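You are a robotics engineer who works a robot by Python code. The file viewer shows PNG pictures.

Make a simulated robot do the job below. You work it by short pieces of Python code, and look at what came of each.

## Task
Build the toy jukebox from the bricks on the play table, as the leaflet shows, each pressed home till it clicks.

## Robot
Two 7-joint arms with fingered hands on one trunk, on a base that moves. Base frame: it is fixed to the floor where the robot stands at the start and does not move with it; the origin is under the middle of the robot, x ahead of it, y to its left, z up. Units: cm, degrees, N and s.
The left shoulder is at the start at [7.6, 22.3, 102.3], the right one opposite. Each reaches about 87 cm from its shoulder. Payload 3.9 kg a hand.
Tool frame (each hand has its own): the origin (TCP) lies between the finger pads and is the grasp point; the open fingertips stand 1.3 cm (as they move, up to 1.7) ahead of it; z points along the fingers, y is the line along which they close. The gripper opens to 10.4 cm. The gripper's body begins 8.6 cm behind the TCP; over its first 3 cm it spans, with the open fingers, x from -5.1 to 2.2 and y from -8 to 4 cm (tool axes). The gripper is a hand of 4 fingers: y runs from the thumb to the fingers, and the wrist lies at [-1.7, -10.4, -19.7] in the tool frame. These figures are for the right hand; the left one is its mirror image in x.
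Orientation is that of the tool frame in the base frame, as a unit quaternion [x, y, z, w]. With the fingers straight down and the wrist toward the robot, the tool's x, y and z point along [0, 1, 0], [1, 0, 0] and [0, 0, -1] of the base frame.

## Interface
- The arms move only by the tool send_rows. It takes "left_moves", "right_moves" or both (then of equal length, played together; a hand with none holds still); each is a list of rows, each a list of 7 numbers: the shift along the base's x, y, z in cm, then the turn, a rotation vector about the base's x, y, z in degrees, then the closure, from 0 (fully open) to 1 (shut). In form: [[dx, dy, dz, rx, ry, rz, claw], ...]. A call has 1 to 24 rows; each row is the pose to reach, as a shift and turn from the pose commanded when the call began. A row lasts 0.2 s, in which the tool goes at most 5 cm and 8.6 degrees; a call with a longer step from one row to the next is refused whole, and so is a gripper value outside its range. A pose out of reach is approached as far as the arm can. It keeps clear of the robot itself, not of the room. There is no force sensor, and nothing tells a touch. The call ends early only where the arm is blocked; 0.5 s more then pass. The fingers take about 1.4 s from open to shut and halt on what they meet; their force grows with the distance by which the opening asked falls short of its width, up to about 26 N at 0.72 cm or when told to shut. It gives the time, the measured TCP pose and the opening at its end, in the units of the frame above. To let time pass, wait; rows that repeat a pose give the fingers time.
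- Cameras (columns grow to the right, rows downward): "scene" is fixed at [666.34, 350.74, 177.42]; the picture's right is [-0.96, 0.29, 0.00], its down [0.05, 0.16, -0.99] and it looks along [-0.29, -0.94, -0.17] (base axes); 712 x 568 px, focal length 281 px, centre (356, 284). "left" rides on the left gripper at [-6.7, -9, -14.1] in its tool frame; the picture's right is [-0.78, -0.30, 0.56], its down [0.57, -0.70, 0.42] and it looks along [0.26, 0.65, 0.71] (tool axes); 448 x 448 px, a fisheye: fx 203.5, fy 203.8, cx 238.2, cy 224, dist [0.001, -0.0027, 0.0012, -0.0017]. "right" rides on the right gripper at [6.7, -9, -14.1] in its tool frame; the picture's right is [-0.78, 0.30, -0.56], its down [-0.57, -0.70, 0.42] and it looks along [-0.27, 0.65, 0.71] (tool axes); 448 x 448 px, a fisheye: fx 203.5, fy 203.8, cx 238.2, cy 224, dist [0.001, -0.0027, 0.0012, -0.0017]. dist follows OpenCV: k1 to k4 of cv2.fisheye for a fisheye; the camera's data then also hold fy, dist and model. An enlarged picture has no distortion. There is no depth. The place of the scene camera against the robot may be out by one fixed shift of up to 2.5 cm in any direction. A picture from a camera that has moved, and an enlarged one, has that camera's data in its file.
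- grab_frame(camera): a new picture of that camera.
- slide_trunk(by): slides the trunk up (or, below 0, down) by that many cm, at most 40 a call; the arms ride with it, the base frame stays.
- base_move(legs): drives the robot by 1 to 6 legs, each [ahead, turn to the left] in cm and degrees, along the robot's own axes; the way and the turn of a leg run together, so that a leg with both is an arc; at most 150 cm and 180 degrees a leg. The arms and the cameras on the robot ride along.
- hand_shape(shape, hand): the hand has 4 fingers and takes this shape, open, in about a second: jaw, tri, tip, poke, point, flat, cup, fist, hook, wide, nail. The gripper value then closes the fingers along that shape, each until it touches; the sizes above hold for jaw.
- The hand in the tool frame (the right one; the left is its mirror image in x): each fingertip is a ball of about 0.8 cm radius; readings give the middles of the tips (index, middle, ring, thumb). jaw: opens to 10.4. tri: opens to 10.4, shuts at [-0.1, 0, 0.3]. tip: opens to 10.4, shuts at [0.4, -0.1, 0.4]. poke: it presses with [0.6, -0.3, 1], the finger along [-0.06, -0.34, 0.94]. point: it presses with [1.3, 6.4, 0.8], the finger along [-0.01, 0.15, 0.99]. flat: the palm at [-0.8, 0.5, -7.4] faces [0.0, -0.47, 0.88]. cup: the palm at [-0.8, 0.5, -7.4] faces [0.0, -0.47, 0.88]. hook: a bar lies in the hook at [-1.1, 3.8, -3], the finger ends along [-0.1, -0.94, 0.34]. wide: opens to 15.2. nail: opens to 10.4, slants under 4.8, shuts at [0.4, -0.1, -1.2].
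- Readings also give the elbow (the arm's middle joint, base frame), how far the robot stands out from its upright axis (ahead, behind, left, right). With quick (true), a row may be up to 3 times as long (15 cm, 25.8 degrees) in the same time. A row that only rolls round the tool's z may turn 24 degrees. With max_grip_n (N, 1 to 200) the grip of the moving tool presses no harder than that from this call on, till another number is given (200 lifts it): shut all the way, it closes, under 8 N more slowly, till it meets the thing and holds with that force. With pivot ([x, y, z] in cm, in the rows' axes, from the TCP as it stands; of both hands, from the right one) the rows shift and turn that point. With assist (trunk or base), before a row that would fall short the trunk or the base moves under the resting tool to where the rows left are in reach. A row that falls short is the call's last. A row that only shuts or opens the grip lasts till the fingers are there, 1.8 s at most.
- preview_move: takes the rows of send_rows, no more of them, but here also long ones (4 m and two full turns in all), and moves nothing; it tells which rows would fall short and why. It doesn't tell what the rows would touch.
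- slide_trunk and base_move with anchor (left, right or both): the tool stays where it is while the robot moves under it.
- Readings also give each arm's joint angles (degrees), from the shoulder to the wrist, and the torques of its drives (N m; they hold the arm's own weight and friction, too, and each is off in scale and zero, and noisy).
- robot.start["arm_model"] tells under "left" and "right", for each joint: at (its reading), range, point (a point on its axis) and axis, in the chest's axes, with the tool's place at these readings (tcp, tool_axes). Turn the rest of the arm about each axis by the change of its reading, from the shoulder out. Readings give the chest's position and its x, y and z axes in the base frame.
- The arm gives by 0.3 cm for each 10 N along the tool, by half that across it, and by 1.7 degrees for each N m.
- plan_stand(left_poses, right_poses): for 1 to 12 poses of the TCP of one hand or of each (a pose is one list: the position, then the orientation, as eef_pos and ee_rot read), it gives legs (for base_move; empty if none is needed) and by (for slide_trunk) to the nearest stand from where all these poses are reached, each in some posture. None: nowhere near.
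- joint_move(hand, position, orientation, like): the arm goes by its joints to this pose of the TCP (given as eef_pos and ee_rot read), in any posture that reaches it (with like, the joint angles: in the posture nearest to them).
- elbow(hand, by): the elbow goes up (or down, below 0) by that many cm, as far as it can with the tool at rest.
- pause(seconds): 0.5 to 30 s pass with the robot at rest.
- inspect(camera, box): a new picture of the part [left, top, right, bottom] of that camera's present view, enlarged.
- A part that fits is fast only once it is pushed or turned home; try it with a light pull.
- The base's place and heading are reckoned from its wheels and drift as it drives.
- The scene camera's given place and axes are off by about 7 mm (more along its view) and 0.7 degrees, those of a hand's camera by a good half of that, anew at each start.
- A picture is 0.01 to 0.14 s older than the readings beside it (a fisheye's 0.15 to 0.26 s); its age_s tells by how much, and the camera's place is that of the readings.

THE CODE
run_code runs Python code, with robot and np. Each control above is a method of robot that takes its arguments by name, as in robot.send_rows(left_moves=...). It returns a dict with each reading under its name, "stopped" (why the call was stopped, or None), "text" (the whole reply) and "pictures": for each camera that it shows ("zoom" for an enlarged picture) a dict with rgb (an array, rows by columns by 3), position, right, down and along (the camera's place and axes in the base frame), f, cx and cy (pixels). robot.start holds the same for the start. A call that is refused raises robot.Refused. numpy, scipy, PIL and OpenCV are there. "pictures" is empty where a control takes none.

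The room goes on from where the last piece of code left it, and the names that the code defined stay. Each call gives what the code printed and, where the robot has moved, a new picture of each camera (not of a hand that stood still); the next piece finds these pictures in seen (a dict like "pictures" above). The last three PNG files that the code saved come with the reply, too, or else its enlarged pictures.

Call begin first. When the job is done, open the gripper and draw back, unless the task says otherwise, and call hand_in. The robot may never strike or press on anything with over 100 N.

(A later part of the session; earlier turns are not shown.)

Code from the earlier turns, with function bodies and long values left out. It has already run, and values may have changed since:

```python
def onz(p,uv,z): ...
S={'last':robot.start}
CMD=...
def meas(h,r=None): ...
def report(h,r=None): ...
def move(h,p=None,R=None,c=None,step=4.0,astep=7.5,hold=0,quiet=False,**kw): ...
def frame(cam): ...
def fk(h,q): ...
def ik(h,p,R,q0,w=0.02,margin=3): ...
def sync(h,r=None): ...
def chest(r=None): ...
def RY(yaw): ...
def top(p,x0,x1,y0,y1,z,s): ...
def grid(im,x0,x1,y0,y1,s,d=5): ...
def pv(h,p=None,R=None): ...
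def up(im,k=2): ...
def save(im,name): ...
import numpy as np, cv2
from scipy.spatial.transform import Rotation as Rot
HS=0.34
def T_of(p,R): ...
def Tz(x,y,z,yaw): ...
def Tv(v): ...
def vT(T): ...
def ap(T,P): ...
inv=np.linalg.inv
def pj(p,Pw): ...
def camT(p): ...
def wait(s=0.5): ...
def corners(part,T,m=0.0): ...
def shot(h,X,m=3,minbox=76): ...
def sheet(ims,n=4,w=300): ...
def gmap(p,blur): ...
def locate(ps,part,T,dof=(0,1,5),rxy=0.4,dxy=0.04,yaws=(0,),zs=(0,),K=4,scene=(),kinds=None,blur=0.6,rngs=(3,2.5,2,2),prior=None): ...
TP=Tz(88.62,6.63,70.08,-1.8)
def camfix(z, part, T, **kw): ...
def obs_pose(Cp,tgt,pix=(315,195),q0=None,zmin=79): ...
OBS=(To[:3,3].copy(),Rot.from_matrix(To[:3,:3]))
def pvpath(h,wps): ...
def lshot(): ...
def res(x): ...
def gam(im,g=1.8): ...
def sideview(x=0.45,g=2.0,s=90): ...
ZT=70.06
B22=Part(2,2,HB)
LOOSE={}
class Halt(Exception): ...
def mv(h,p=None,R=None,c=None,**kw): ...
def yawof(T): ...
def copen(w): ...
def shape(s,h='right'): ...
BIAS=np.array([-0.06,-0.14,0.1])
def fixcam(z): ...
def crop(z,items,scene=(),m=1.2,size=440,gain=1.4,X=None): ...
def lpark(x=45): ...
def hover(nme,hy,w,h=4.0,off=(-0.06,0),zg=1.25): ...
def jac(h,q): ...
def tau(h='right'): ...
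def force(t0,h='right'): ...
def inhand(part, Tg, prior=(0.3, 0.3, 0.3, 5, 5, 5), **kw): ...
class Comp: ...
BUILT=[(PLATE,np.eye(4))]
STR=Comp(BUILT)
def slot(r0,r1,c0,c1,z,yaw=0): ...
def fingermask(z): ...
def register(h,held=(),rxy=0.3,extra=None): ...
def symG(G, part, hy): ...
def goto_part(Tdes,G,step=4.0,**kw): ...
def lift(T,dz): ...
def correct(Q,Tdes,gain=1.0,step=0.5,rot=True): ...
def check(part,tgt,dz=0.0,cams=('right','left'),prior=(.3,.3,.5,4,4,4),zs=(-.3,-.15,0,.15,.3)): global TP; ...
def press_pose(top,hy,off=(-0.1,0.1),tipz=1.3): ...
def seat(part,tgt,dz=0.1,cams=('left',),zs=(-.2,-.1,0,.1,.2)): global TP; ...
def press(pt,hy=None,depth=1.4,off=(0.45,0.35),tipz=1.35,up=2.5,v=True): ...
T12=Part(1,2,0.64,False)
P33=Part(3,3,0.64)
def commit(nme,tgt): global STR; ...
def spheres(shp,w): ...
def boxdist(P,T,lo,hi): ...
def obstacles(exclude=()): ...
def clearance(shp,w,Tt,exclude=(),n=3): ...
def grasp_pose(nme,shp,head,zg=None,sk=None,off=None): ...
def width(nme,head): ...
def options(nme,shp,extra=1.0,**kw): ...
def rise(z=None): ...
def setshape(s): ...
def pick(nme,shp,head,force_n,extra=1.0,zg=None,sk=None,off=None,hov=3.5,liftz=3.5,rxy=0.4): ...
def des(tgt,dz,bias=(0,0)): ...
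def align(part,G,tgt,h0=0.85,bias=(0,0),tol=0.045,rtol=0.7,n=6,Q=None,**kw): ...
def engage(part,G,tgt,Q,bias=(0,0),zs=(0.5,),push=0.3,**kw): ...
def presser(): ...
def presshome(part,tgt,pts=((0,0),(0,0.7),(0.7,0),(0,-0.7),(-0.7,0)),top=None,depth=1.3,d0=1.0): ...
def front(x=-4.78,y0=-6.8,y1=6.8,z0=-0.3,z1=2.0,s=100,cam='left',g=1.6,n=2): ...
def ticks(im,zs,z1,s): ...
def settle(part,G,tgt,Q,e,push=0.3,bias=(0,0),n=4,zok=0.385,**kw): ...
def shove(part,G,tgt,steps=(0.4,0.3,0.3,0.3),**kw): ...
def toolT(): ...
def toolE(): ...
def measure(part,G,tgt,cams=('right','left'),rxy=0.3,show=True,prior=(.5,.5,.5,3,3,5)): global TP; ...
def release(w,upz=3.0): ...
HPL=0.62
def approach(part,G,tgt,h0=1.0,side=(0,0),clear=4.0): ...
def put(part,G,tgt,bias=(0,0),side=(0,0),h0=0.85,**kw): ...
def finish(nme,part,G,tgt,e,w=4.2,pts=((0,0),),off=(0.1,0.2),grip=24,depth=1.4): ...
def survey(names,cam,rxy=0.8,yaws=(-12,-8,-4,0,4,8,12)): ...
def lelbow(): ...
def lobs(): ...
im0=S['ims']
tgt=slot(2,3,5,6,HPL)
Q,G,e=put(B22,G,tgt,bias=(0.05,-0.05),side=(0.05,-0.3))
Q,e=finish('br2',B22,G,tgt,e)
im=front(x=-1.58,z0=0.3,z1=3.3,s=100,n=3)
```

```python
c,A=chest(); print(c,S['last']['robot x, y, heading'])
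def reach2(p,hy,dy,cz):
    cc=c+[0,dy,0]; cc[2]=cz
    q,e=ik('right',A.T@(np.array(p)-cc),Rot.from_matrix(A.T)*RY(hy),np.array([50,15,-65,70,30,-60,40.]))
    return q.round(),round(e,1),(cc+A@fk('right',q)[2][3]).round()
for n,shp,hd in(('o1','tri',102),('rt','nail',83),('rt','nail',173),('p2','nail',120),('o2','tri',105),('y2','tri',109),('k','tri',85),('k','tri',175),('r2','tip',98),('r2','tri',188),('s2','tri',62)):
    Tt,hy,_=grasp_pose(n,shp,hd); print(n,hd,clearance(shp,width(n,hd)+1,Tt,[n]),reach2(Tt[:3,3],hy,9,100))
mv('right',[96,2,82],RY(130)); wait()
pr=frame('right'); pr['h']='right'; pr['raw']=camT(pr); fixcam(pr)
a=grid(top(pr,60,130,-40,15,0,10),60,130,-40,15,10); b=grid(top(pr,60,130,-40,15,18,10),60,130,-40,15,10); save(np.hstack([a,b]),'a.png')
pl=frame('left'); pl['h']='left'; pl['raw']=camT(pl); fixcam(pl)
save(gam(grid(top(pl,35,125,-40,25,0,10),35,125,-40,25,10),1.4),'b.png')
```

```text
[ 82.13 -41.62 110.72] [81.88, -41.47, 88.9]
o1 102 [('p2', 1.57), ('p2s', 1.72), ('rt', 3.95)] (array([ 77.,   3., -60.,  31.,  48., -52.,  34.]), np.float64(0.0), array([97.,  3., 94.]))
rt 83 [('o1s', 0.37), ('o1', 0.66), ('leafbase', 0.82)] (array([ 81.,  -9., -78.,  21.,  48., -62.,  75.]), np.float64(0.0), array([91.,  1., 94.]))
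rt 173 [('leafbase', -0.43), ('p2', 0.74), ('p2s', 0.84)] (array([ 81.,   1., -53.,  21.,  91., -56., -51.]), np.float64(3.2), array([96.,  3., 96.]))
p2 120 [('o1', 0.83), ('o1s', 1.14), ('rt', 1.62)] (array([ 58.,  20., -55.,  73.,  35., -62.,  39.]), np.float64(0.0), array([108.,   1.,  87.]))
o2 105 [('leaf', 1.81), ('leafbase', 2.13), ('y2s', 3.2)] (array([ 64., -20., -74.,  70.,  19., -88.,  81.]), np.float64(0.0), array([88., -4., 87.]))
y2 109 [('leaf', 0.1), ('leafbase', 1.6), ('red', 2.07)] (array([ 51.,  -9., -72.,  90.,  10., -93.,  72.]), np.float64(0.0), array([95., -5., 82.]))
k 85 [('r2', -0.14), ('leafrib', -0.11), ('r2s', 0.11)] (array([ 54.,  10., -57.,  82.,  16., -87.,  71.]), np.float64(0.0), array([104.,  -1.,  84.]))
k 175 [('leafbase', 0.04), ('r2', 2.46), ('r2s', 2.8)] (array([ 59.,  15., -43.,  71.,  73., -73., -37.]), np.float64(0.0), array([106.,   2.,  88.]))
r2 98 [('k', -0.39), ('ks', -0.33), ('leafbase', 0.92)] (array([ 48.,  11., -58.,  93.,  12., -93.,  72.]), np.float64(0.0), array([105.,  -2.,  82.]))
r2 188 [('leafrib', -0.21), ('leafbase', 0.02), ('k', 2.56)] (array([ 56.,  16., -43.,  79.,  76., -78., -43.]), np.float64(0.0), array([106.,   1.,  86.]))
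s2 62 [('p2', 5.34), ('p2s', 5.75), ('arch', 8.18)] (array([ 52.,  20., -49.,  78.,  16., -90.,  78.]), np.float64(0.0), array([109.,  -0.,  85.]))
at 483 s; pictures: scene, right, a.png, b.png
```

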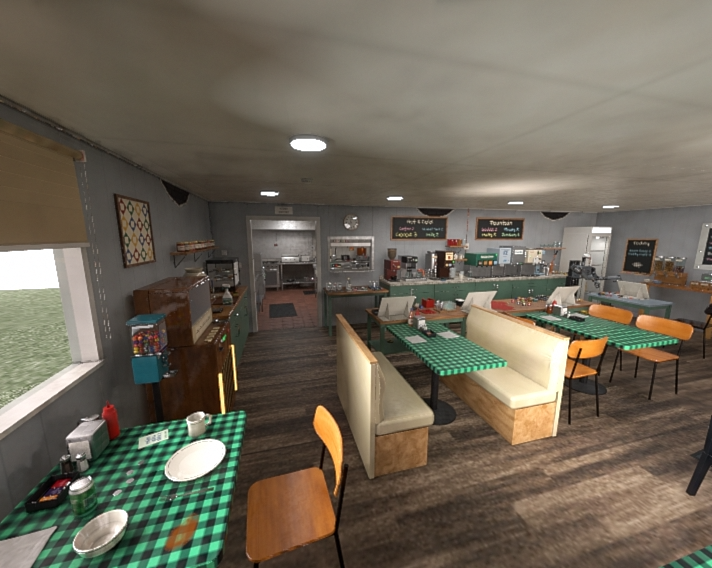

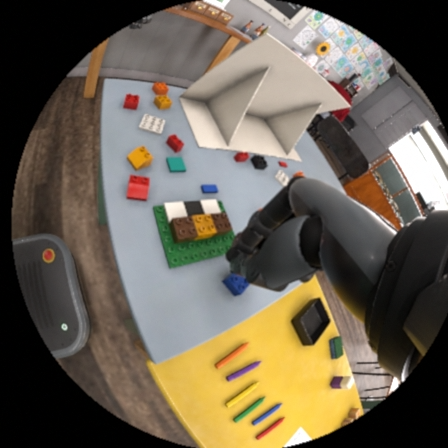

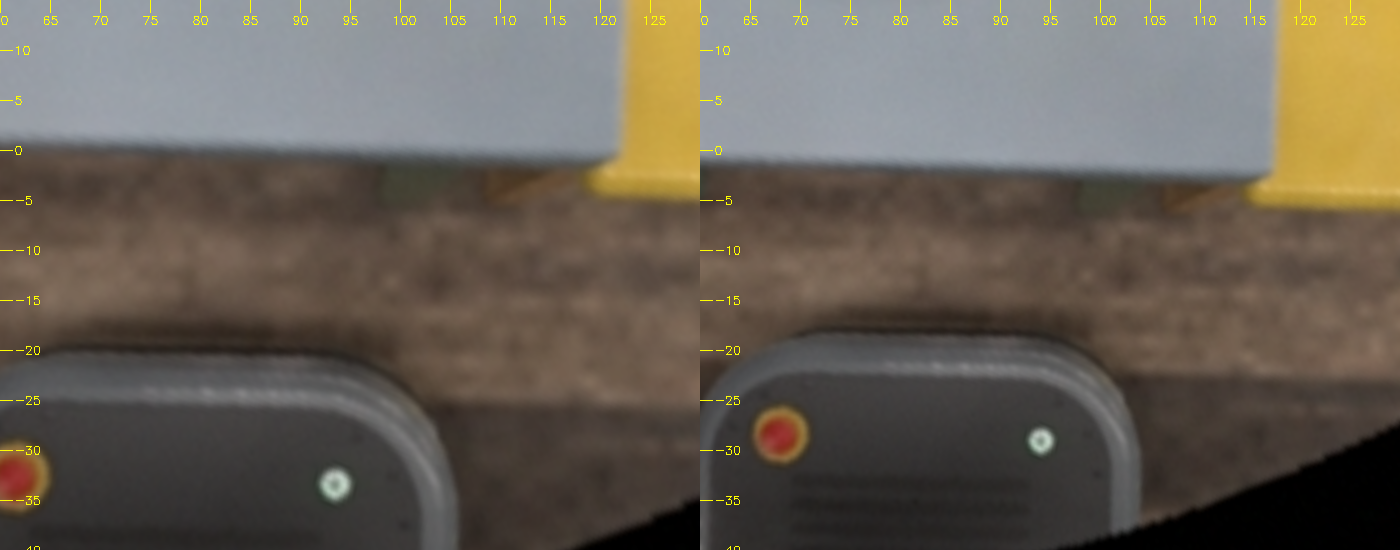

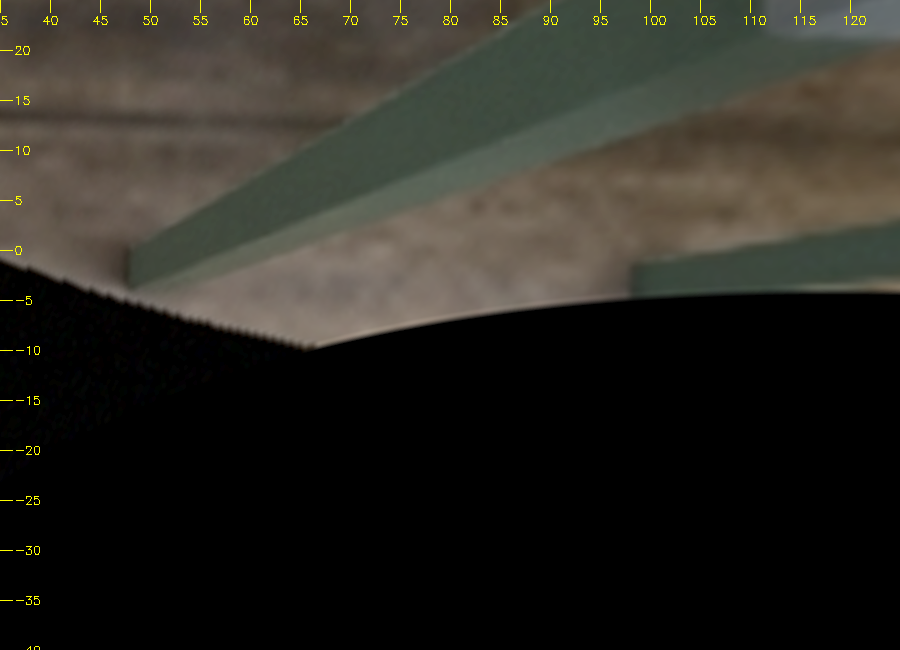

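```python
LEAF=Tz(52,13.9,ZT,-1.5)
def obstacles(exclude=()):
    ob=[]
    for k,(pt,T) in list(LOOSE.items())+[('B%d'%i,(pt,TP@T)) for i,(pt,T) in enumerate(BUILT)]:
        if k in exclude: continue
        ob.append((k,T,[-pt.a,-pt.b,0],[pt.a,pt.b,pt.h]))
        if pt.studs:
            s=np.array(pt.studs); ob.append((k+'s',T,np.r_[s.min(0)-.46,0],np.r_[s.max(0)+.46,pt.h+HS]))
    L=LEAF
    ob.append(('leafbase',L,[0,0,0],[19,41,.35]))
    ob.append(('leaf',L@Tv([0,0,0,0,29,0]),[-.6,0,0],[.3,41,30.8]))
    for y in(8.2,32.8):
        for k in range(9): ob.append(('leafrib',L,[0,y-.2,0],[18-k*0.9,y+.2,2.2*(k+1)]))
    return ob
def rebias(n=4):
    # mean of reading minus command over a few small moves
    global BIAS
    b=CMD['right']['p'].copy(); E=[]; RR=[]
    for d in([0,0,.6],[.6,0,0],[0,.6,0],[-.6,0,0],[0,-.6,0],[0,0,0]):
        mv('right',b+d); p,R=meas('right'); E.append(p-CMD['right']['p']); RR.append((R*CMD['right']['R'].inv()).as_rotvec(degrees=True))
    BIAS=np.mean(E,0); rr=np.mean(RR,0); CMD['right']['R']=Rot.from_rotvec(rr,degrees=True)*CMD['right']['R']; print('bias',BIAS.round(2),np.std(E,0).round(2),rr.round(2))
def platefix(rxy=0.3,yaws=(0,)):
    wait(); zw=fingermask(fixcam(shot('right',corners(STR,TP),m=2)))
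    Q,info=locate([zw],STR,TP,dof=range(6),rxy=rxy,dxy=0.06,zs=(-.1,0,.1),yaws=yaws,K=4,prior=(.5,.5,.15,.15,.15,2.0)); print('plate',vT(Q).round(2),info)
    return Q,info
def VIEW(): return ap(TP,[3,6,0])*[1,1,0]+[0,0,ZT+max(12,STR.h+6)]
def restand(dy,dz):
    global TP,LEAF
    mv('right',VIEW(),RY(170)); Q0,i0=platefix()
    if dz<0: mv('right',CMD['right']['p']+[0,-2,-dz*0.6])
    if dz>0:
        S['last']=robot.slide_trunk(by=dz)
    r=robot.base_move(legs=[[dy,0]]); S['last']=r; print(r['stopped'],r['robot x, y, heading'])
    if dz<0: S['last']=robot.slide_trunk(by=dz)
    sync('left'); sync('right'); print(CMD['right']['p'],CMD['left']['p'],chest()[0])
    rise(VIEW()[2]); mv('right',VIEW(),RY(170)); rebias()
    Q1,i1=platefix(1.0,(-1,0,1)); assert i1['q']>0.6
    D=Tz(Q1[0,3],Q1[1,3],0,yawof(Q1))@inv(Tz(Q0[0,3],Q0[1,3],0,yawof(Q0))); print('shift',(Q1[:3,3]-Q0[:3,3]).round(2),round(yawof(D),2))
    TP=Tz(Q1[0,3],Q1[1,3],ZT,yawof(Q1)); LEAF=D@LEAF
    for k in LOOSE: LOOSE[k][1]=D@LOOSE[k][1]
    return D
D=restand(11,-11); print(S['last']['right_joint angles'],S['last']['right_elbow'],S['last']['left_elbow'])
```

```text
plate [88.34  6.26 70.19 -0.06  0.17 -3.48] {'n': 2178, 'med': 0.27, 'inl': 0.95, 'q': 0.774}
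None [82.7, -30.54, 88.7]
[91.73 20.72 77.88] [28.02 12.48 68.97] [ 82.31 -30.73  99.67]
bias [ 0.04 -0.04  0.07] [0.08 0.07 0.04] [0.12 0.03 0.08]
plate [88.16  6.34 70.18 -0.01  0.23 -3.36] {'n': 2176, 'med': 0.28, 'inl': 0.96, 'q': 0.778}
shift [-0.18  0.08 -0.01] 0.12
[107.8, 84.9, -103.0, 136.3, 119.0, -36.7, -24.1] [127.64, -9.49, 113.04] [38.41, -28.2, 81.09]
at 496 s; pictures: scene, right, left, 1384_zoom.png, 1398_zoom.png
```

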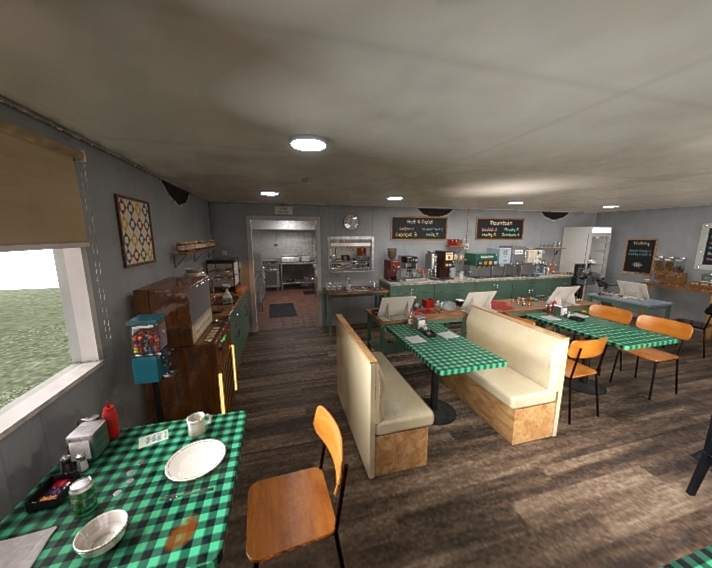

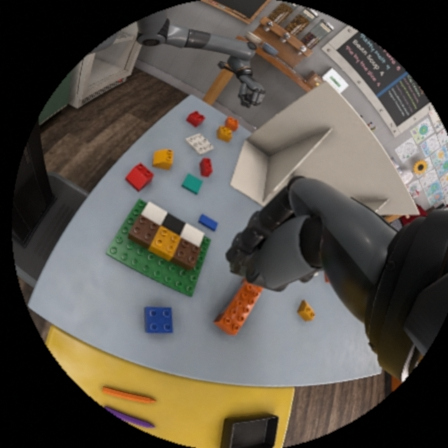

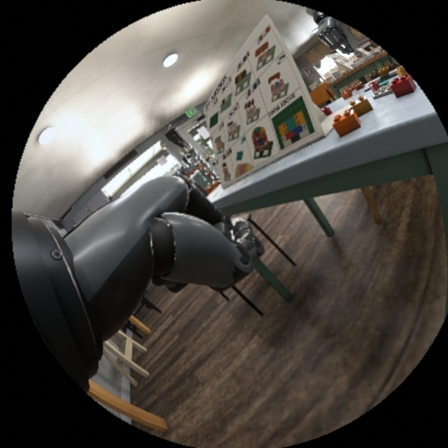

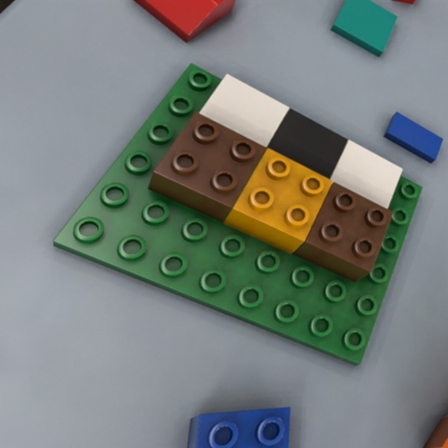

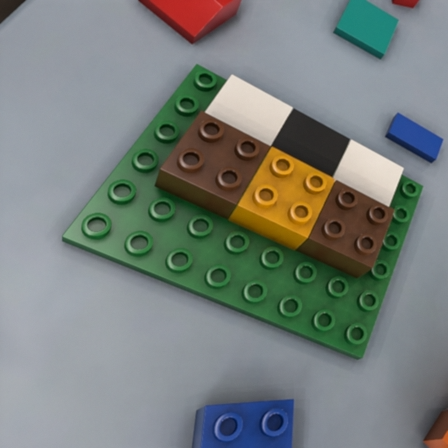

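```python
mv('right',[80,6,79],RY(140)); r=robot.elbow(hand='right',by=-14); S['last']=r; print(r['right_joint angles'],r['right_elbow']); wait()
Xl=ap(LEAF,[[0,0,0],[19,0,0],[5,0,9]])
z=fixcam(shot('right',Xl)); zl=fixcam(shot('left',ap(LEAF,[[0,0,0],[8,0,0],[7,0,12]])))
def draw(z,X,col=(255,0,255)):
    im=up(z['rgb']).copy()
    for u,v in pj(z,X)*2: cv2.circle(im,(int(u),int(v)),2,col,-1)
    return im
def leafpts():
    t=np.linspace(0,1,30)[:,None]
    return np.vstack([ap(LEAF,t*[19,0,0]+[0,0,0.0]),ap(LEAF@Tv([0,0,0,0,29,0]),t*[0,0,30]),ap(LEAF,[19,0,0]+t*[0,41,0]),ap(LEAF,[18,8.2,0]+t*[-7.2,0,20])])
save(np.hstack([draw(z,leafpts()),draw(zl,leafpts())]),'a.png')
for n,hd in(('o2',105),('y2',109)):
    Tt,hy,_=grasp_pose(n,'tri',hd,zg=1.9,off=(-0.1,0)); print(clearance('tri',4.2,Tt,[n]))
    pvpath('right',[([65,0,78],RY(130)),([52,2,77],RY(hy)),(Tt[:3,3]+[0,0,3.5],RY(hy)),(Tt[:3,3],RY(hy))])
```

```text
[137.9, 50.9, -140.6, 143.7, 15.4, -20.6, 117.8] [112.93, -4.23, 123.62]
[('leaf', 1.93), ('leafbase', 2.26), ('y2s', 3.47)]
["right hand would fall short: row 2, 4 (row 2: the arm would meet the robot's body; short by 11.0 cm and 21.0 degrees; the last pose is in reach with the trunk moved by -5.0 cm; with assist the robot looks for a place from which the rows are in reach)"]
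[('leaf', 0.08), ('leafbase', 1.76), ('red', 2.16)]
["right hand would fall short: row 2 (row 2: the arm would meet the robot's body; short by 10.8 cm and 17.0 degrees; another posture of the arm reaches the last pose; with assist the robot looks for a place from which the rows are in reach)"]
at 499 s; pictures: scene, right, a.png
```

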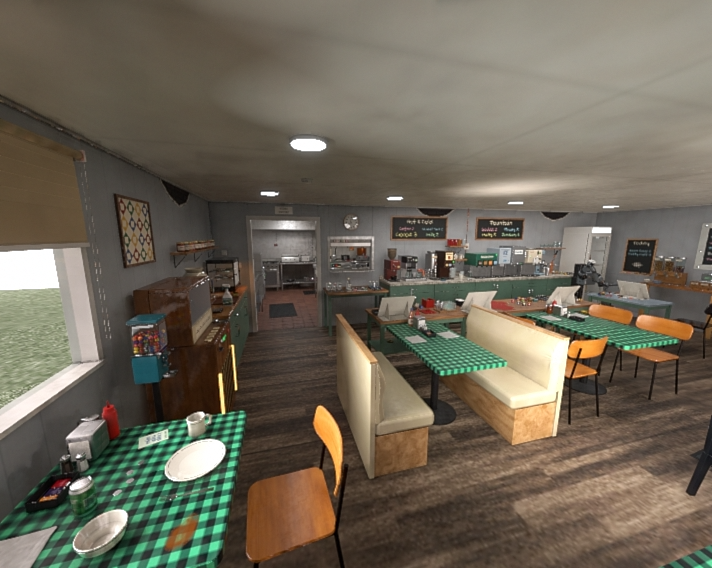

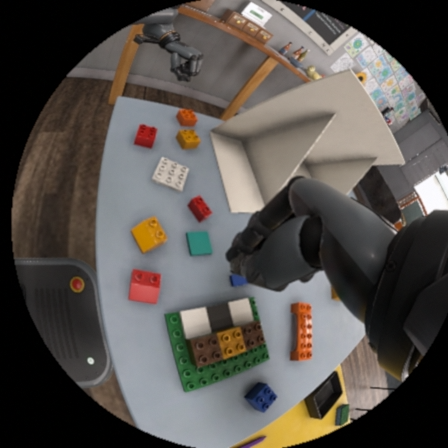

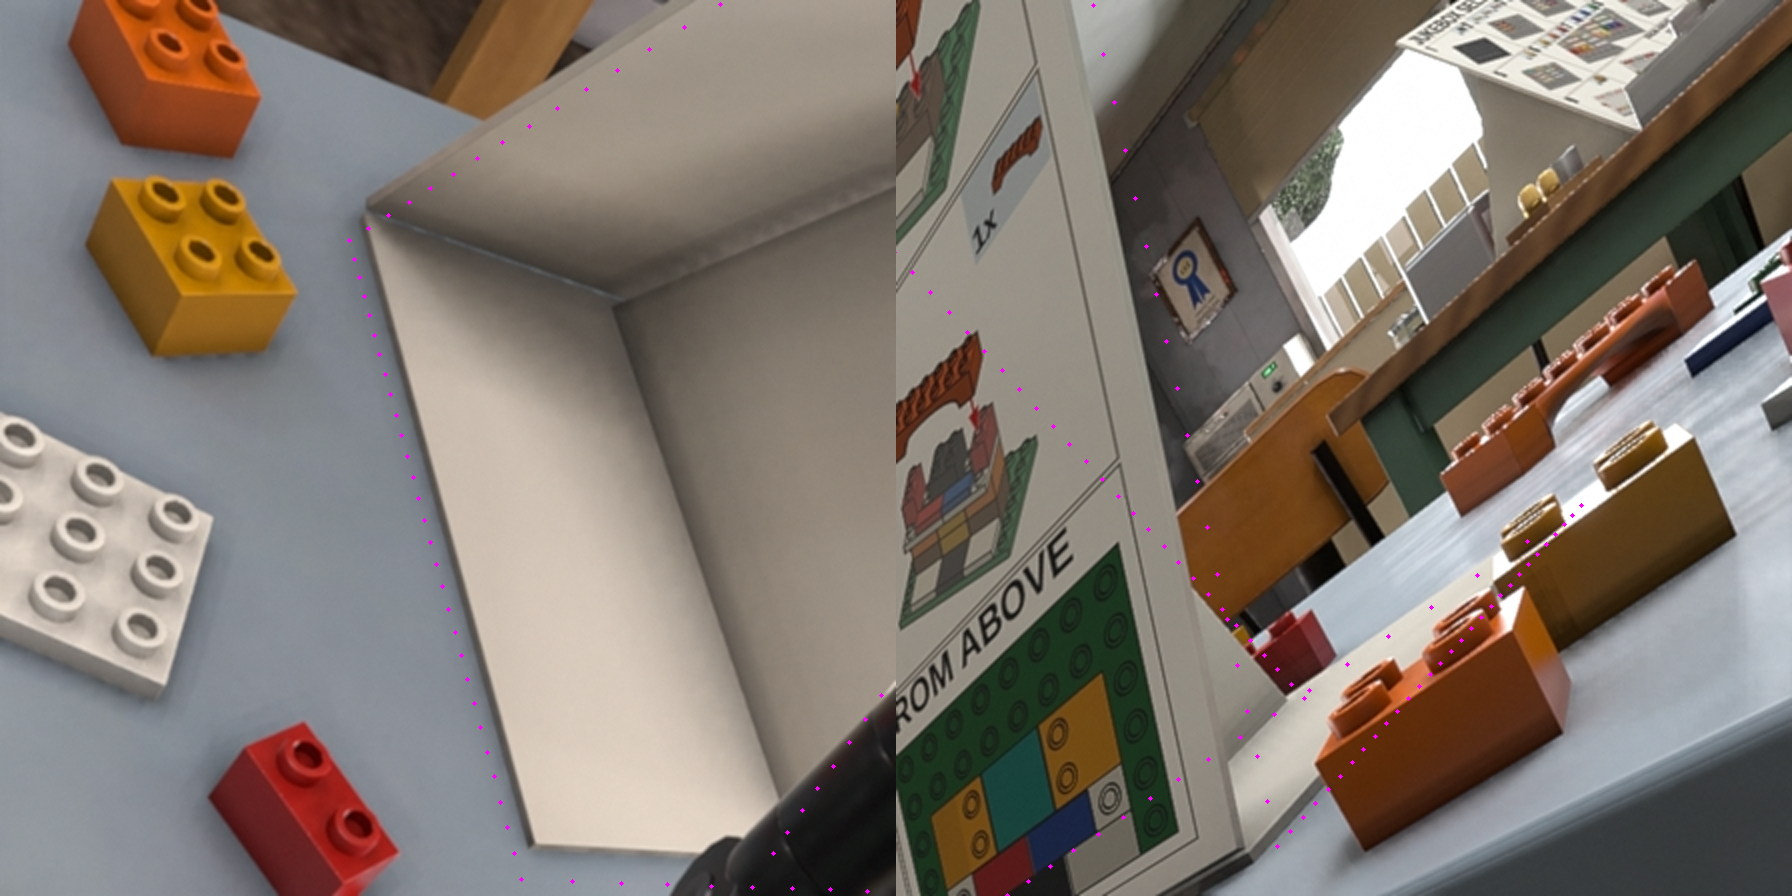

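```python
cb=onz(z,[[533/2,849/2],[364/2,220/2]],ZT); print(cb,ap(LEAF,[[19,0,0],[0,0,0]]))
d=cb[0]-cb[1]; LEAF=Tz(cb[1][0],cb[1][1],ZT,np.degrees(np.arctan2(d[1],d[0]))); print(np.linalg.norm(d))
pv('right',[88,30,80],RY(120))
mv('right',[88,30,80],RY(120)); print(S['last']['right_joint angles'],S['last']['right_elbow'])
r=robot.elbow(hand='right',by=-30); S['last']=r; print(r['right_joint angles'],r['right_elbow'])
```

```text
[[70.018 14.006 70.06 ]
 [50.804 14.614 70.06 ]] [[70.801 13.447 70.06 ]
 [51.806 13.904 70.06 ]]
19.22384639853239
['every row is in reach']
[132.6, 41.3, -148.2, 109.0, 56.4, -3.7, 91.4] [109.35, -0.88, 121.93]
[56.6, 48.2, -51.6, 109.3, 53.8, -69.9, 36.9] [121.13, -0.23, 92.35]
at 503 s; pictures: scene, right
```

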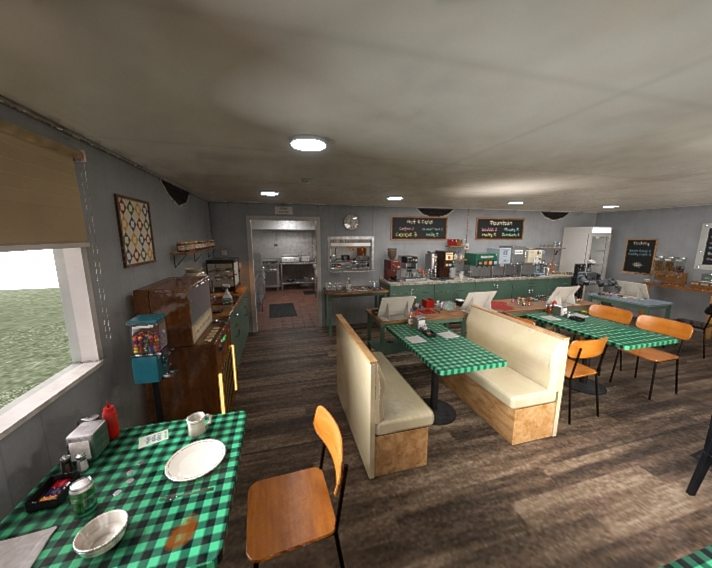

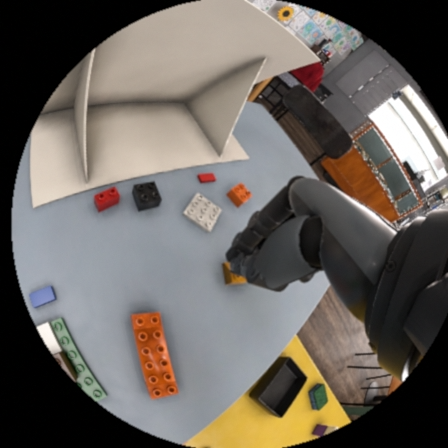

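```python
wait(); survey(['o1','p2','rt','k','r2'],'right',rxy=0.5,yaws=(-4,0,4))
def putdown(nme,G,x,y,yaw,w,zc=77.0,shp=None):
    part=LOOSE[nme][0]; T=Tz(x,y,ZT,yaw); Tt=T@inv(G); shp=shp or S['last']['right_shape']
    print('putdown clear',clearance(shp,w,Tt,[nme]),'hand yaw',round(np.degrees(np.arctan2(Tt[1,1],Tt[0,1]))))
    rise(zc); mv('right',np.r_[Tt[:2,3]-BIAS[:2],CMD['right']['p'][2]],Rot.from_matrix(Tt[:3,:3]),step=3,astep=6)
    goto_part(lift(T,0.8),G,step=1.5); goto_part(lift(T,-0.03),G,step=0.3); wait()
    mv('right',c=copen(w),max_grip_n=200); mv('right',CMD['right']['p']+[0,0,4.5],step=0.9); wait()
    z=fingermask(fixcam(shot('right',corners(part,T,0.8),minbox=60)))
    T,info=locate([z],part,T,rxy=0.5,dxy=0.06,yaws=(-6,-3,0,3,6),blur=1.0,K=3); LOOSE[nme][1]=T; print(nme,'now',vT(T)[[0,1,5]].round(2),info['q'])
    S['ims']=S['ims']+[crop(z,[(part,T)])]; save(sheet(S['ims'],3,400),'b.png')
def relbow(lim=45,by=-15):
    if S['last']['right_joint angles'][1]>lim or S['last']['right_elbow'][2]>chest()[0][2]-3: S['last']=robot.elbow(hand='right',by=by)
mv('right',[84,38,79],RY(105))
Tt,hy,_=grasp_pose('o1','tri',102,zg=1.6); pvpath('right',[(Tt[:3,3]+[0,0,7],RY(hy)),(Tt[:3,3],RY(hy))])
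G=pick('o1','tri',102,10,extra=1.2,zg=1.6)
G=symG(G,B22,150); putdown('o1',G,81.5,20.5,-30,4.2)
```

```text
o1 [79.09 45.08 11.71] {'n': 285, 'med': 0.4, 'inl': 0.8, 'q': 0.664}
p2 [79.43 36.63 30.02] {'n': 467, 'med': 0.24, 'inl': 0.92, 'q': 0.771}
rt [73.87 41.17 -6.89] {'n': 114, 'med': 0.71, 'inl': 0.76, 'q': 0.543}
k [74.49 29.18 -5.32] {'n': 298, 'med': 0.4, 'inl': 0.88, 'q': 0.619}
r2 [73.16 23.75  7.03] {'n': 202, 'med': 0.29, 'inl': 0.85, 'q': 0.692}
['every row is in reach']
clear [('p2', 1.53), ('p2s', 1.68), ('rt', 3.99)]
o1 [79.13 45.23 12.16] {'n': 251, 'med': 0.45, 'inl': 0.82, 'q': 0.585} [74.9, 12.3, -60.9, 49.4, 46.2, -59.8, 42.1] 4.41
 low fix [-0.01 -0.05  0.04] 0.596
 shut 2.7
 held 2.69 G [-0.15  0.01  1.55] tilt [-0.3 -0.3] yaw 11.5 {'n': 176, 'med': 0.17, 'inl': 0.95, 'q': 0.65}
putdown clear [('arch', 2.12), ('archs', 2.45), ('r2', 2.8)] hand yaw 151
o1 now [ 81.51  20.56 -30.48] 0.706
at 522 s; pictures: scene, right, a.png, b.png
```

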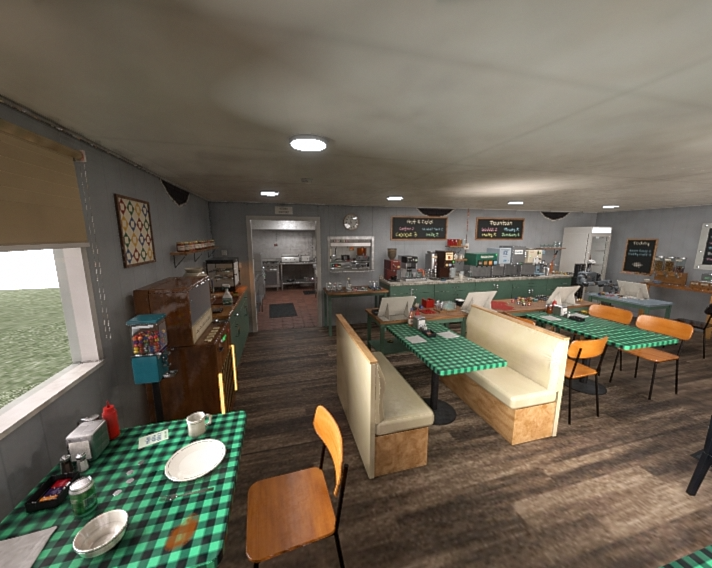

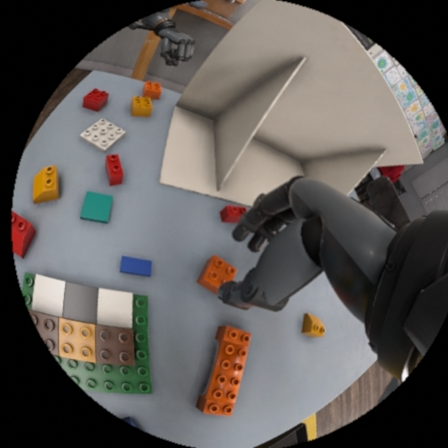

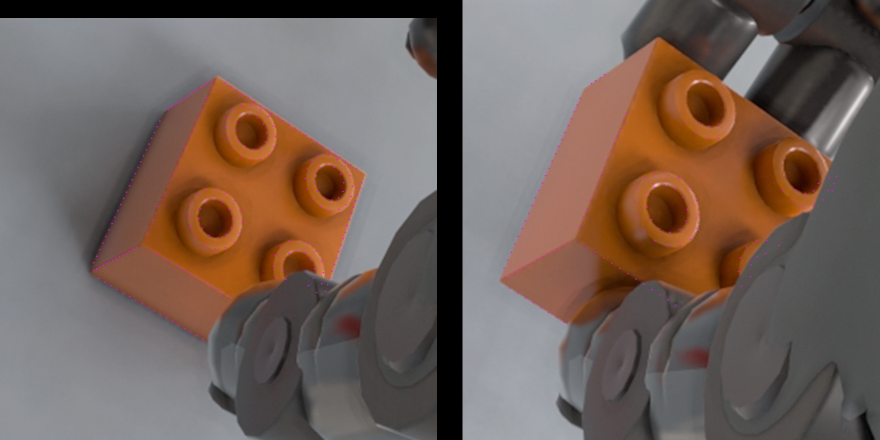

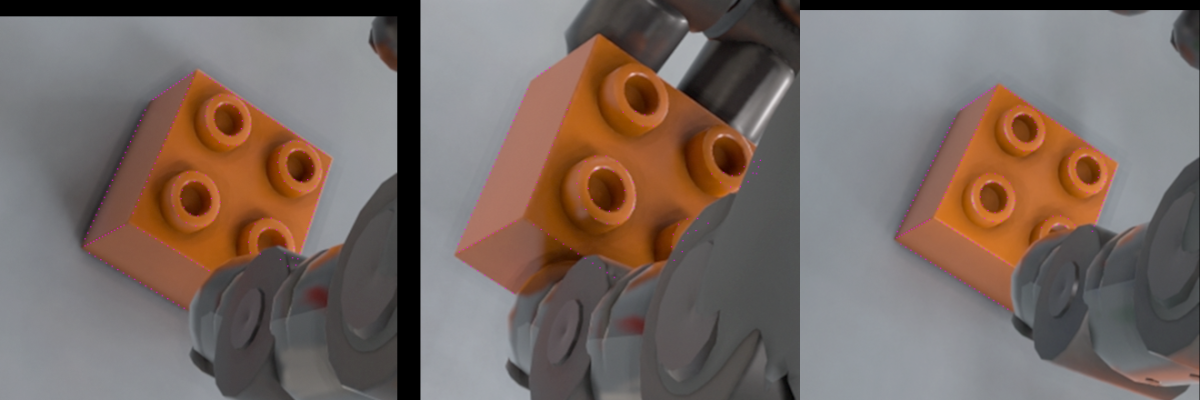

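```python
def pickplate(nme,head,force_n=6):
    part,T=LOOSE[nme]; w=5.5; sk=8.0; shp='nail'
    rise(); setshape(shp)
    Tt,hy,head=grasp_pose(nme,shp,head,-0.5,sk); print('clear',clearance(shp,w,Tt,[nme]))
    mv('right',np.r_[Tt[:2,3]-BIAS[:2],CMD['right']['p'][2]],RY(hy),c=copen(w),max_grip_n=200)
    mv('right',Tt[:3,3]-BIAS+[0,0,3.5],step=2); wait()
    z=fingermask(fixcam(shot('right',corners(part,T,0.5),minbox=60)))
    T,info=locate([z],part,T,rxy=0.4,dxy=0.05,yaws=(-3,0,3),blur=1.0,K=3); LOOSE[nme][1]=T; ims=[crop(z,[(part,T)])]
    tips=np.array(S['last']['right_fingertips']); print(nme,vT(T)[[0,1,5]].round(2),info,S['last']['right_opening'],tips[[0,3]].tolist())
    if info['q']<0.35: raise Halt('poor fit')
    Tt,hy,head=grasp_pose(nme,shp,head,-0.5,sk); z0=tips[[0,3],2].mean()+0.85+0.5
    mv('right',Tt[:3,3]-BIAS+[0,0,z0+1.0],RY(hy),step=1.0); wait()
    z=fingermask(fixcam(shot('right',corners(part,T,0.5),minbox=60)))
    Q,info=locate([z],part,T,dof=(0,1,2,5),rxy=0.25,dxy=0.05,K=3,prior=(.5,.5,.1,1,1,5)); G=inv(z['tool'])@Q
    Gd=inv(lift(Tt,z0+1.0))@T; d=z['tool'][:3,:3]@(G[:3,3]-Gd[:3,3]); print(' low fix',d.round(2),info['q']); d=np.clip(d,-.25,.25)*[0.8,0.8,0.5]
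    mv('right',Tt[:3,3]-BIAS+d+[0,0,z0+0.05],step=0.5)
    mv('right',c=copen(4.85),max_grip_n=force_n); tips=np.array(S['last']['right_fingertips']); print(S['last']['right_opening'],tips[[0,3]].tolist())
    mv('right',Tt[:3,3]-BIAS+d+[0,0,0.02],step=0.3)
    mv('right',c=1.0,max_grip_n=force_n); wait(); print(' shut',S['last']['right_opening'],np.array(S['last']['right_fingertips'])[[0,3]].tolist())
    mv('right',CMD['right']['p']+[0,0,3.5],step=0.8); wait(); G=inv(Tt)@T; G[2,3]+=0.25
    G,Q,z,info=inhand(part,G); print(' held',S['last']['right_opening'],'G',G[:3,3].round(2),'tilt',vT(Q@Tz(0,0,0,-yawof(Q)))[3:5].round(1),'yaw',round(yawof(Q),1),info)
    ims.append(crop(z,[(part,Q)])); S['ims']=ims; save(sheet(ims,2,440),'a.png')
    if info['q']<0.3: raise Halt('not held?')
    return G
rise(); mv('right',[84,30,79],RY(120)); relbow()
G=pickplate('p2',120)
```

```text
clear [('rt', 1.55), ('k', 4.8), ('s2', 4.97)]
p2 [79.45 36.82 30.23] {'n': 415, 'med': 0.66, 'inl': 0.69, 'q': 0.461} 5.55 [[1.01, 3.44, -0.7], [0.01, -3.6, -0.85]]
 low fix [-0.05 -0.16  0.2 ] 0.607
5.24 [[0.97, 2.79, -1.0], [0.02, -3.02, -1.02]]
 shut 4.16 [[0.99, 2.71, -1.16], [0.04, -2.98, -1.29]]
 held 4.09 G [ 0.47 -0.02 -0.18] tilt [ 2.3 -5.2] yaw 30.5 {'n': 391, 'med': 0.21, 'inl': 0.94, 'q': 0.659}
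at 537 s; pictures: scene, right, a.png
```

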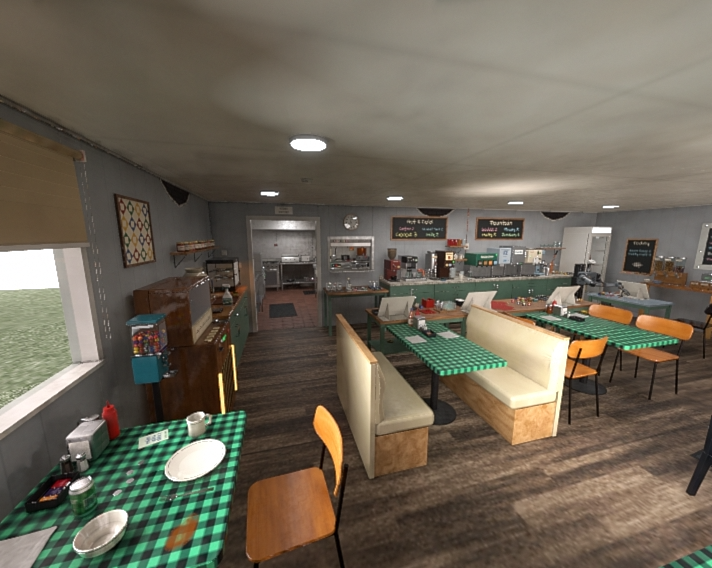

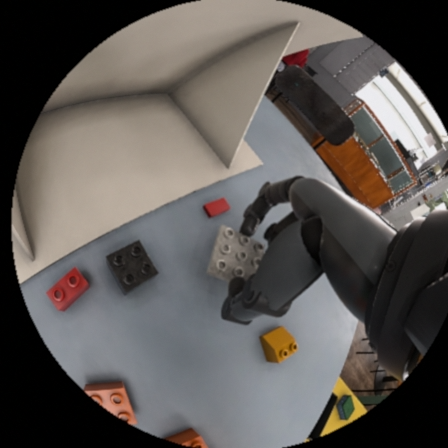

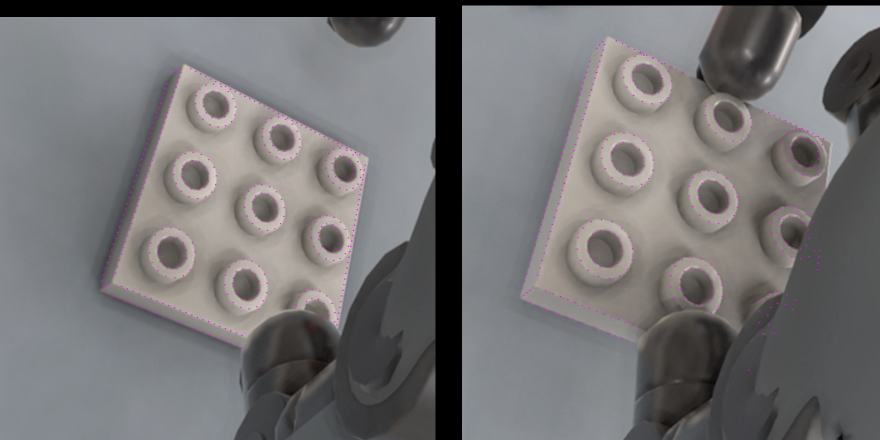

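```python
G=symG(G,P33,145)
for x,y in((89.5,28.3),(91,28),(86,29)):
    Tt=Tz(x,y,ZT,-30)@inv(G); print(x,y,clearance('nail',5.5,Tt,['p2']))
putdown('p2',G,91.5,28,-30,5.5)
rise(); options('rt','nail')
```

```text
89.5 28.3 [('s2s', 0.53), ('s2', 0.71), ('arch', 3.35)]
91 28 [('s2', 1.04), ('s2s', 1.06), ('arch', 3.69)]
86 29 [('s2', 1.38), ('s2s', 1.77), ('arch', 2.56)]
putdown clear [('s2', 1.35), ('s2s', 1.39), ('arch', 3.89)] hand yaw 142
p2 now [ 91.52  28.13 -30.  ] 0.413
rt head -7 w 1.6 [('leaf', -3.89), ('leafrib', -0.68), ('leafbase', -0.05)] [ 91. -12. -97.  21.  90. -97. 153.] 10.0
rt head 83 w 3.2 [('leafbase', 1.65), ('leaf', 2.77), ('leafrib', 3.97)] [ 77.   1. -75.  42.  40. -70.  82.] 0.0
rt head 173 w 1.6 [('leafbase', -0.04), ('leafrib', 2.04), ('k', 8.82)] [ 81.   1. -52.  21.  91. -57. -50.] 1.8
rt head 263 w 3.2 [('leafbase', 1.65), ('leafrib', 3.17), ('k', 4.07)] [  85.   -2.  -53.   21.   91.  -95. -127.] 12.7
at 547 s; pictures: scene, right, b.png
```

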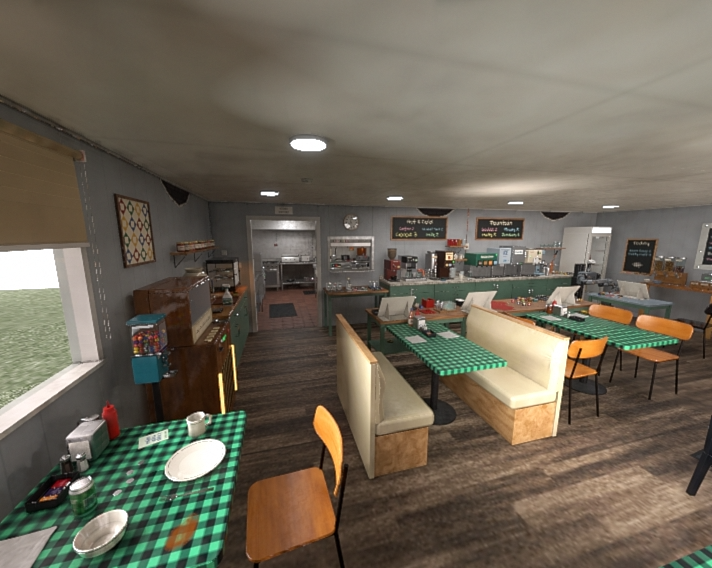

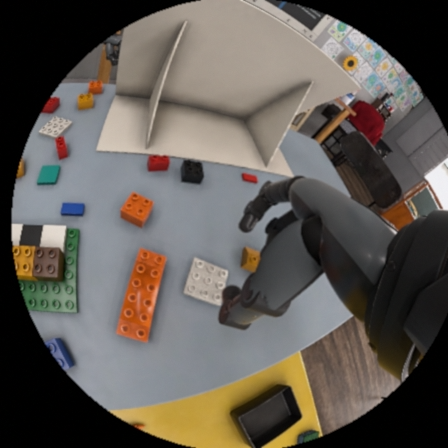

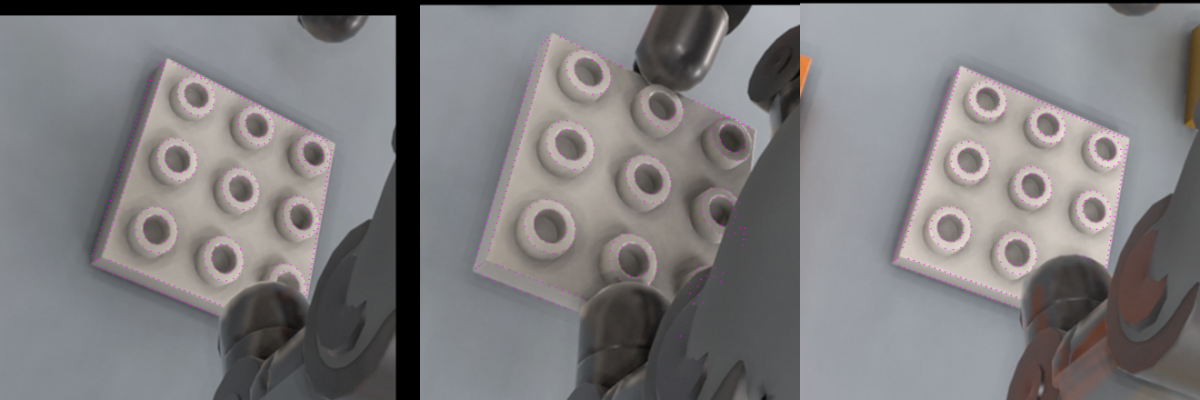

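```python
def leafclear(p,R,n=8,shp=None,w=None):
    C=CMD['right']; p=C['p'] if p is None else np.array(p,float); R=C['R'] if R is None else R
    shp=shp or S['last']['right_shape']; shp=shp if shp in('nail','tri','tip','jaw') else 'tri'; w=S['last']['right_opening'] if w is None else w
    sp=spheres(shp,w); ob=[o for o in obstacles() if o[0] in('leaf','leafrib')]; rv=(R*C['R'].inv()).as_rotvec(); m=99
    for u in np.linspace(0,1,n+1)[1:]:
        P=ap(T_of(C['p']+(p-C['p'])*u+BIAS,Rot.from_rotvec(rv*u)*C['R']),sp[:,:3])
        for k,T,lo,hi in ob: m=min(m,(boxdist(P,T,lo,hi)-sp[:,3]).min())
    return m
def mv(h,p=None,R=None,c=None,**kw):
    if h=='right' and (p is not None or R is not None) and min(CMD[h]['p'][0],(p if p is not None else CMD[h]['p'])[0])<84:
        m=leafclear(p,R)
        if m<S.get('leafmin',0.4): raise Halt('leaflet clearance %.2f'%m)
    kw.setdefault('quiet',True); r=move(h,p,R,c,**kw)
    if r['stopped']: report(h); print(r[h+'_joint angles']); raise Halt(r['stopped'])
    return r
Tt,hy,_=grasp_pose('rt','nail',83,sk=7)
for dz in(0,2,2.5,3,3.5): print(dz,clearance('nail',4.2,lift(Tt,dz),['rt']))
mv('right',[83,40,77],RY(95),c=copen(4.2)); mv('right',[82,41,72.3],RY(hy),step=2); print(S['last']['right_joint angles'],S['last']['right_elbow'])
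wait(); zl=frame('left')
```

```text
0 [('leafbase', 1.89), ('leaf', 3.1), ('leafrib', 3.74)]
2 [('leaf', 2.13), ('leafbase', 3.07), ('leafrib', 3.91)]
2.5 [('leaf', 1.89), ('leafbase', 3.4), ('leafrib', 4.05)]
3 [('leaf', 1.65), ('leafbase', 3.76), ('leafrib', 4.23)]
3.5 [('leaf', 1.41), ('leafbase', 4.14), ('leafrib', 4.44)]
[68.4, 17.6, -65.1, 65.2, 33.2, -75.6, 76.0] [105.65, 4.87, 91.17]
at 550 s; pictures: scene, right
```

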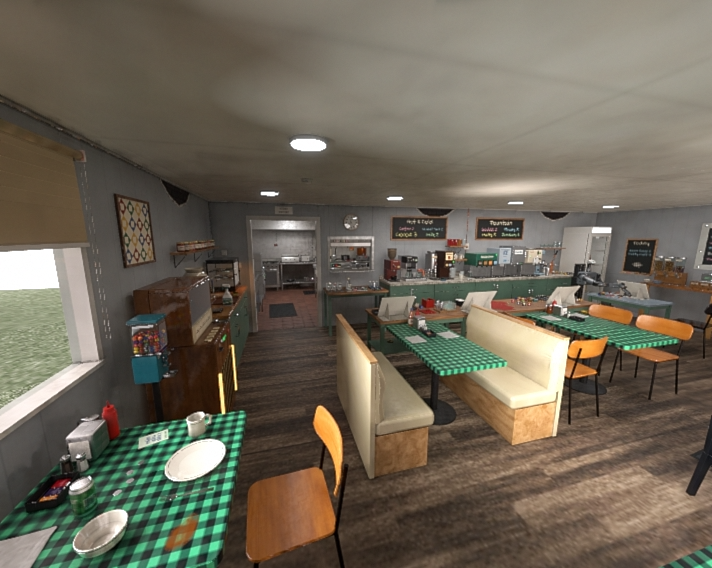

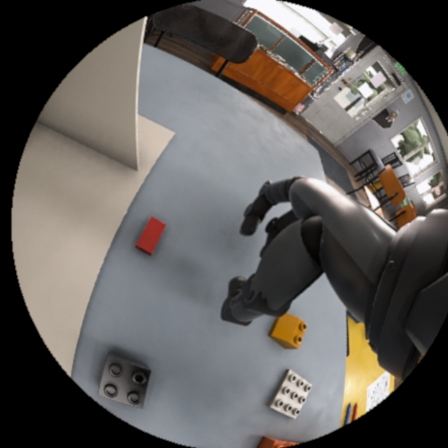

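```python
SAFE=72.0
G=pick('rt','nail',83,5,sk=7,hov=2.5,liftz=2.0)
SAFE=79.0
mv('right',CMD['right']['p']+[8,-1,0.8],step=2)
G=symG(G,T12,165); print(vT(T_of([0,0,0],CMD['right']['R'])@G))
```

```text
clear [('leafbase', 1.89), ('leaf', 3.1), ('leafrib', 3.74)]
rt [73.94 41.18 -7.03] {'n': 107, 'med': 0.27, 'inl': 0.79, 'q': 0.606} [75.1, 2.5, -66.8, 46.3, 34.4, -72.4, 76.4] 4.3
 low fix [ 0.07 -0.04 -0.07] 0.602
 shut 2.62
 held 2.61 G [ 0.35  0.1  -0.02] tilt [ 0.8 -4. ] yaw -3.9 {'n': 132, 'med': 0.13, 'inl': 0.96, 'q': 0.727}
[-0.318  0.178  0.024  0.883 -4.115 -3.716]
at 560 s; pictures: scene, right, a.png
```

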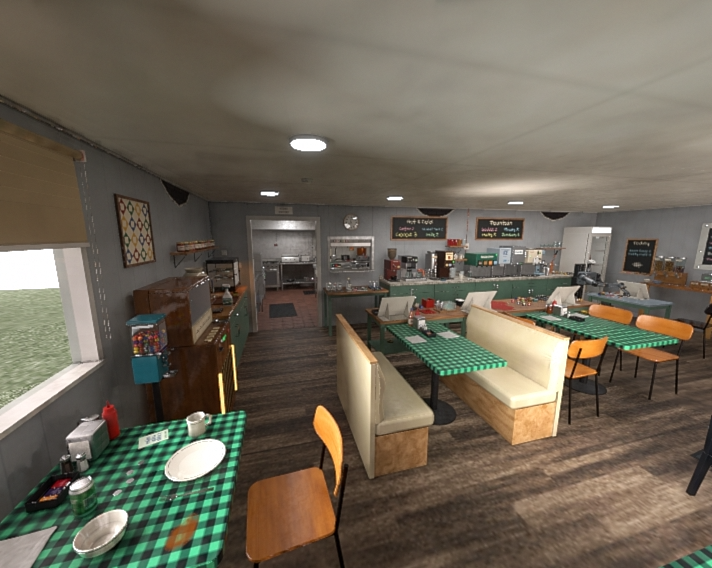

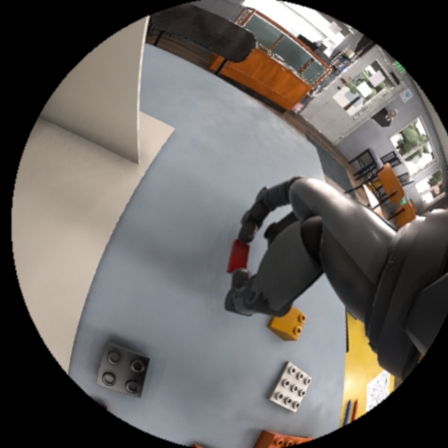

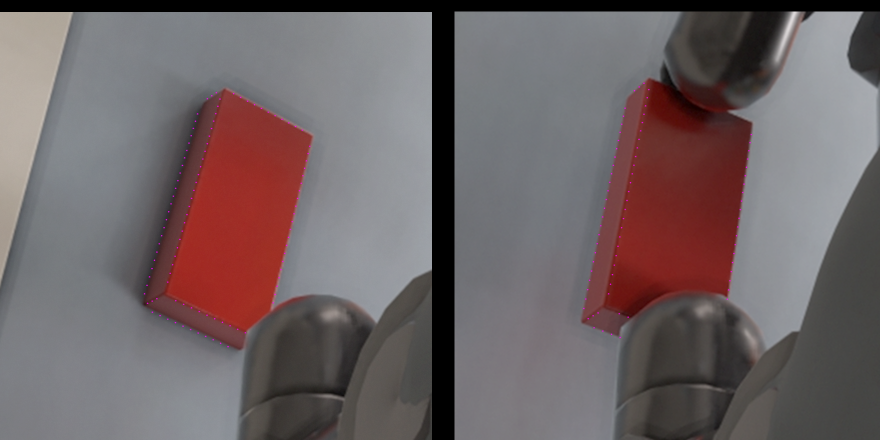

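```python
C0=np.array([82.13,-41.62,110.7])
def reach0(p,hy):
    q,e=ik('right',A.T@(np.array(p)-C0),Rot.from_matrix(A.T)*RY(hy),np.array([50,20,-60,80,50,-55,10.])); return q.round(),round(e,1)
for x,y,yw in((77,15,0),(77,15.5,20),(99,24,-40),(99,25,-20),(83,27.5,-40),(83,28,30),(100,13,0),(84.5,15.5,0)):
    T=Tz(x,y,ZT,yw); Tt=T@inv(G); sv=LOOSE['rt'][1]; LOOSE['rt'][1]=T
    Tp,hy,_=grasp_pose('rt','nail',yw+180,sk=14)
    print(x,y,yw,clearance('nail',4.0,Tt,['rt'],2),clearance('nail',2.6,Tp,['rt','o1','p2'],2),reach0(Tp[:3,3],hy)); LOOSE['rt'][1]=sv
```

```text
77 15 0 [('teal', 1.27), ('o1', 1.32)] [('bt', 0.54), ('B0', 1.99)] (array([ 48.,  24., -58.,  81.,  67., -53., -25.]), np.float64(0.0))
77 15.5 20 [('o1s', 0.65), ('o1', 0.89)] [('bt', 2.14), ('leafbase', 2.81)] (array([ 51.,  16., -51.,  66.,  79., -66., -55.]), np.float64(0.0))
99 24 -40 [('arch', -0.56), ('archs', -0.35)] [('arch', 3.99), ('archs', 4.43)] (array([ 40.,  41., -50.,  81.,  57., -46.,   1.]), np.float64(0.0))
99 25 -20 [('arch', -0.09), ('archs', 0.19)] [('arch', 5.03), ('archs', 5.35)] (array([ 44.,  35., -43.,  67.,  76., -54., -36.]), np.float64(0.0))
83 27.5 -40 [('o1', 1.09), ('o1s', 1.51)] [('arch', 1.57), ('archs', 1.9)] (array([ 53.,  19., -58.,  61.,  48., -45.,  12.]), np.float64(0.0))
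83 28 30 [('o1', 1.66), ('arch', 1.9)] [('k', 2.46), ('ks', 2.69)] (array([ 70.,   5., -46.,  21.,  91., -71., -91.]), np.float64(5.2))
100 13 0 [('blue', -0.85), ('blues', -0.74)] [('arch', 1.29), ('archs', 1.56)] (array([ 30.,  48., -39.,  94.,  82., -61., -48.]), np.float64(0.0))
84.5 15.5 0 [('B0s', -0.56), ('B1', -0.36)] [('B0', 1.43), ('bt', 1.58)] (array([ 43.,  32., -53.,  85.,  72., -56., -32.]), np.float64(0.0))
at 560 s; pictures: none, as the robot has not moved
```

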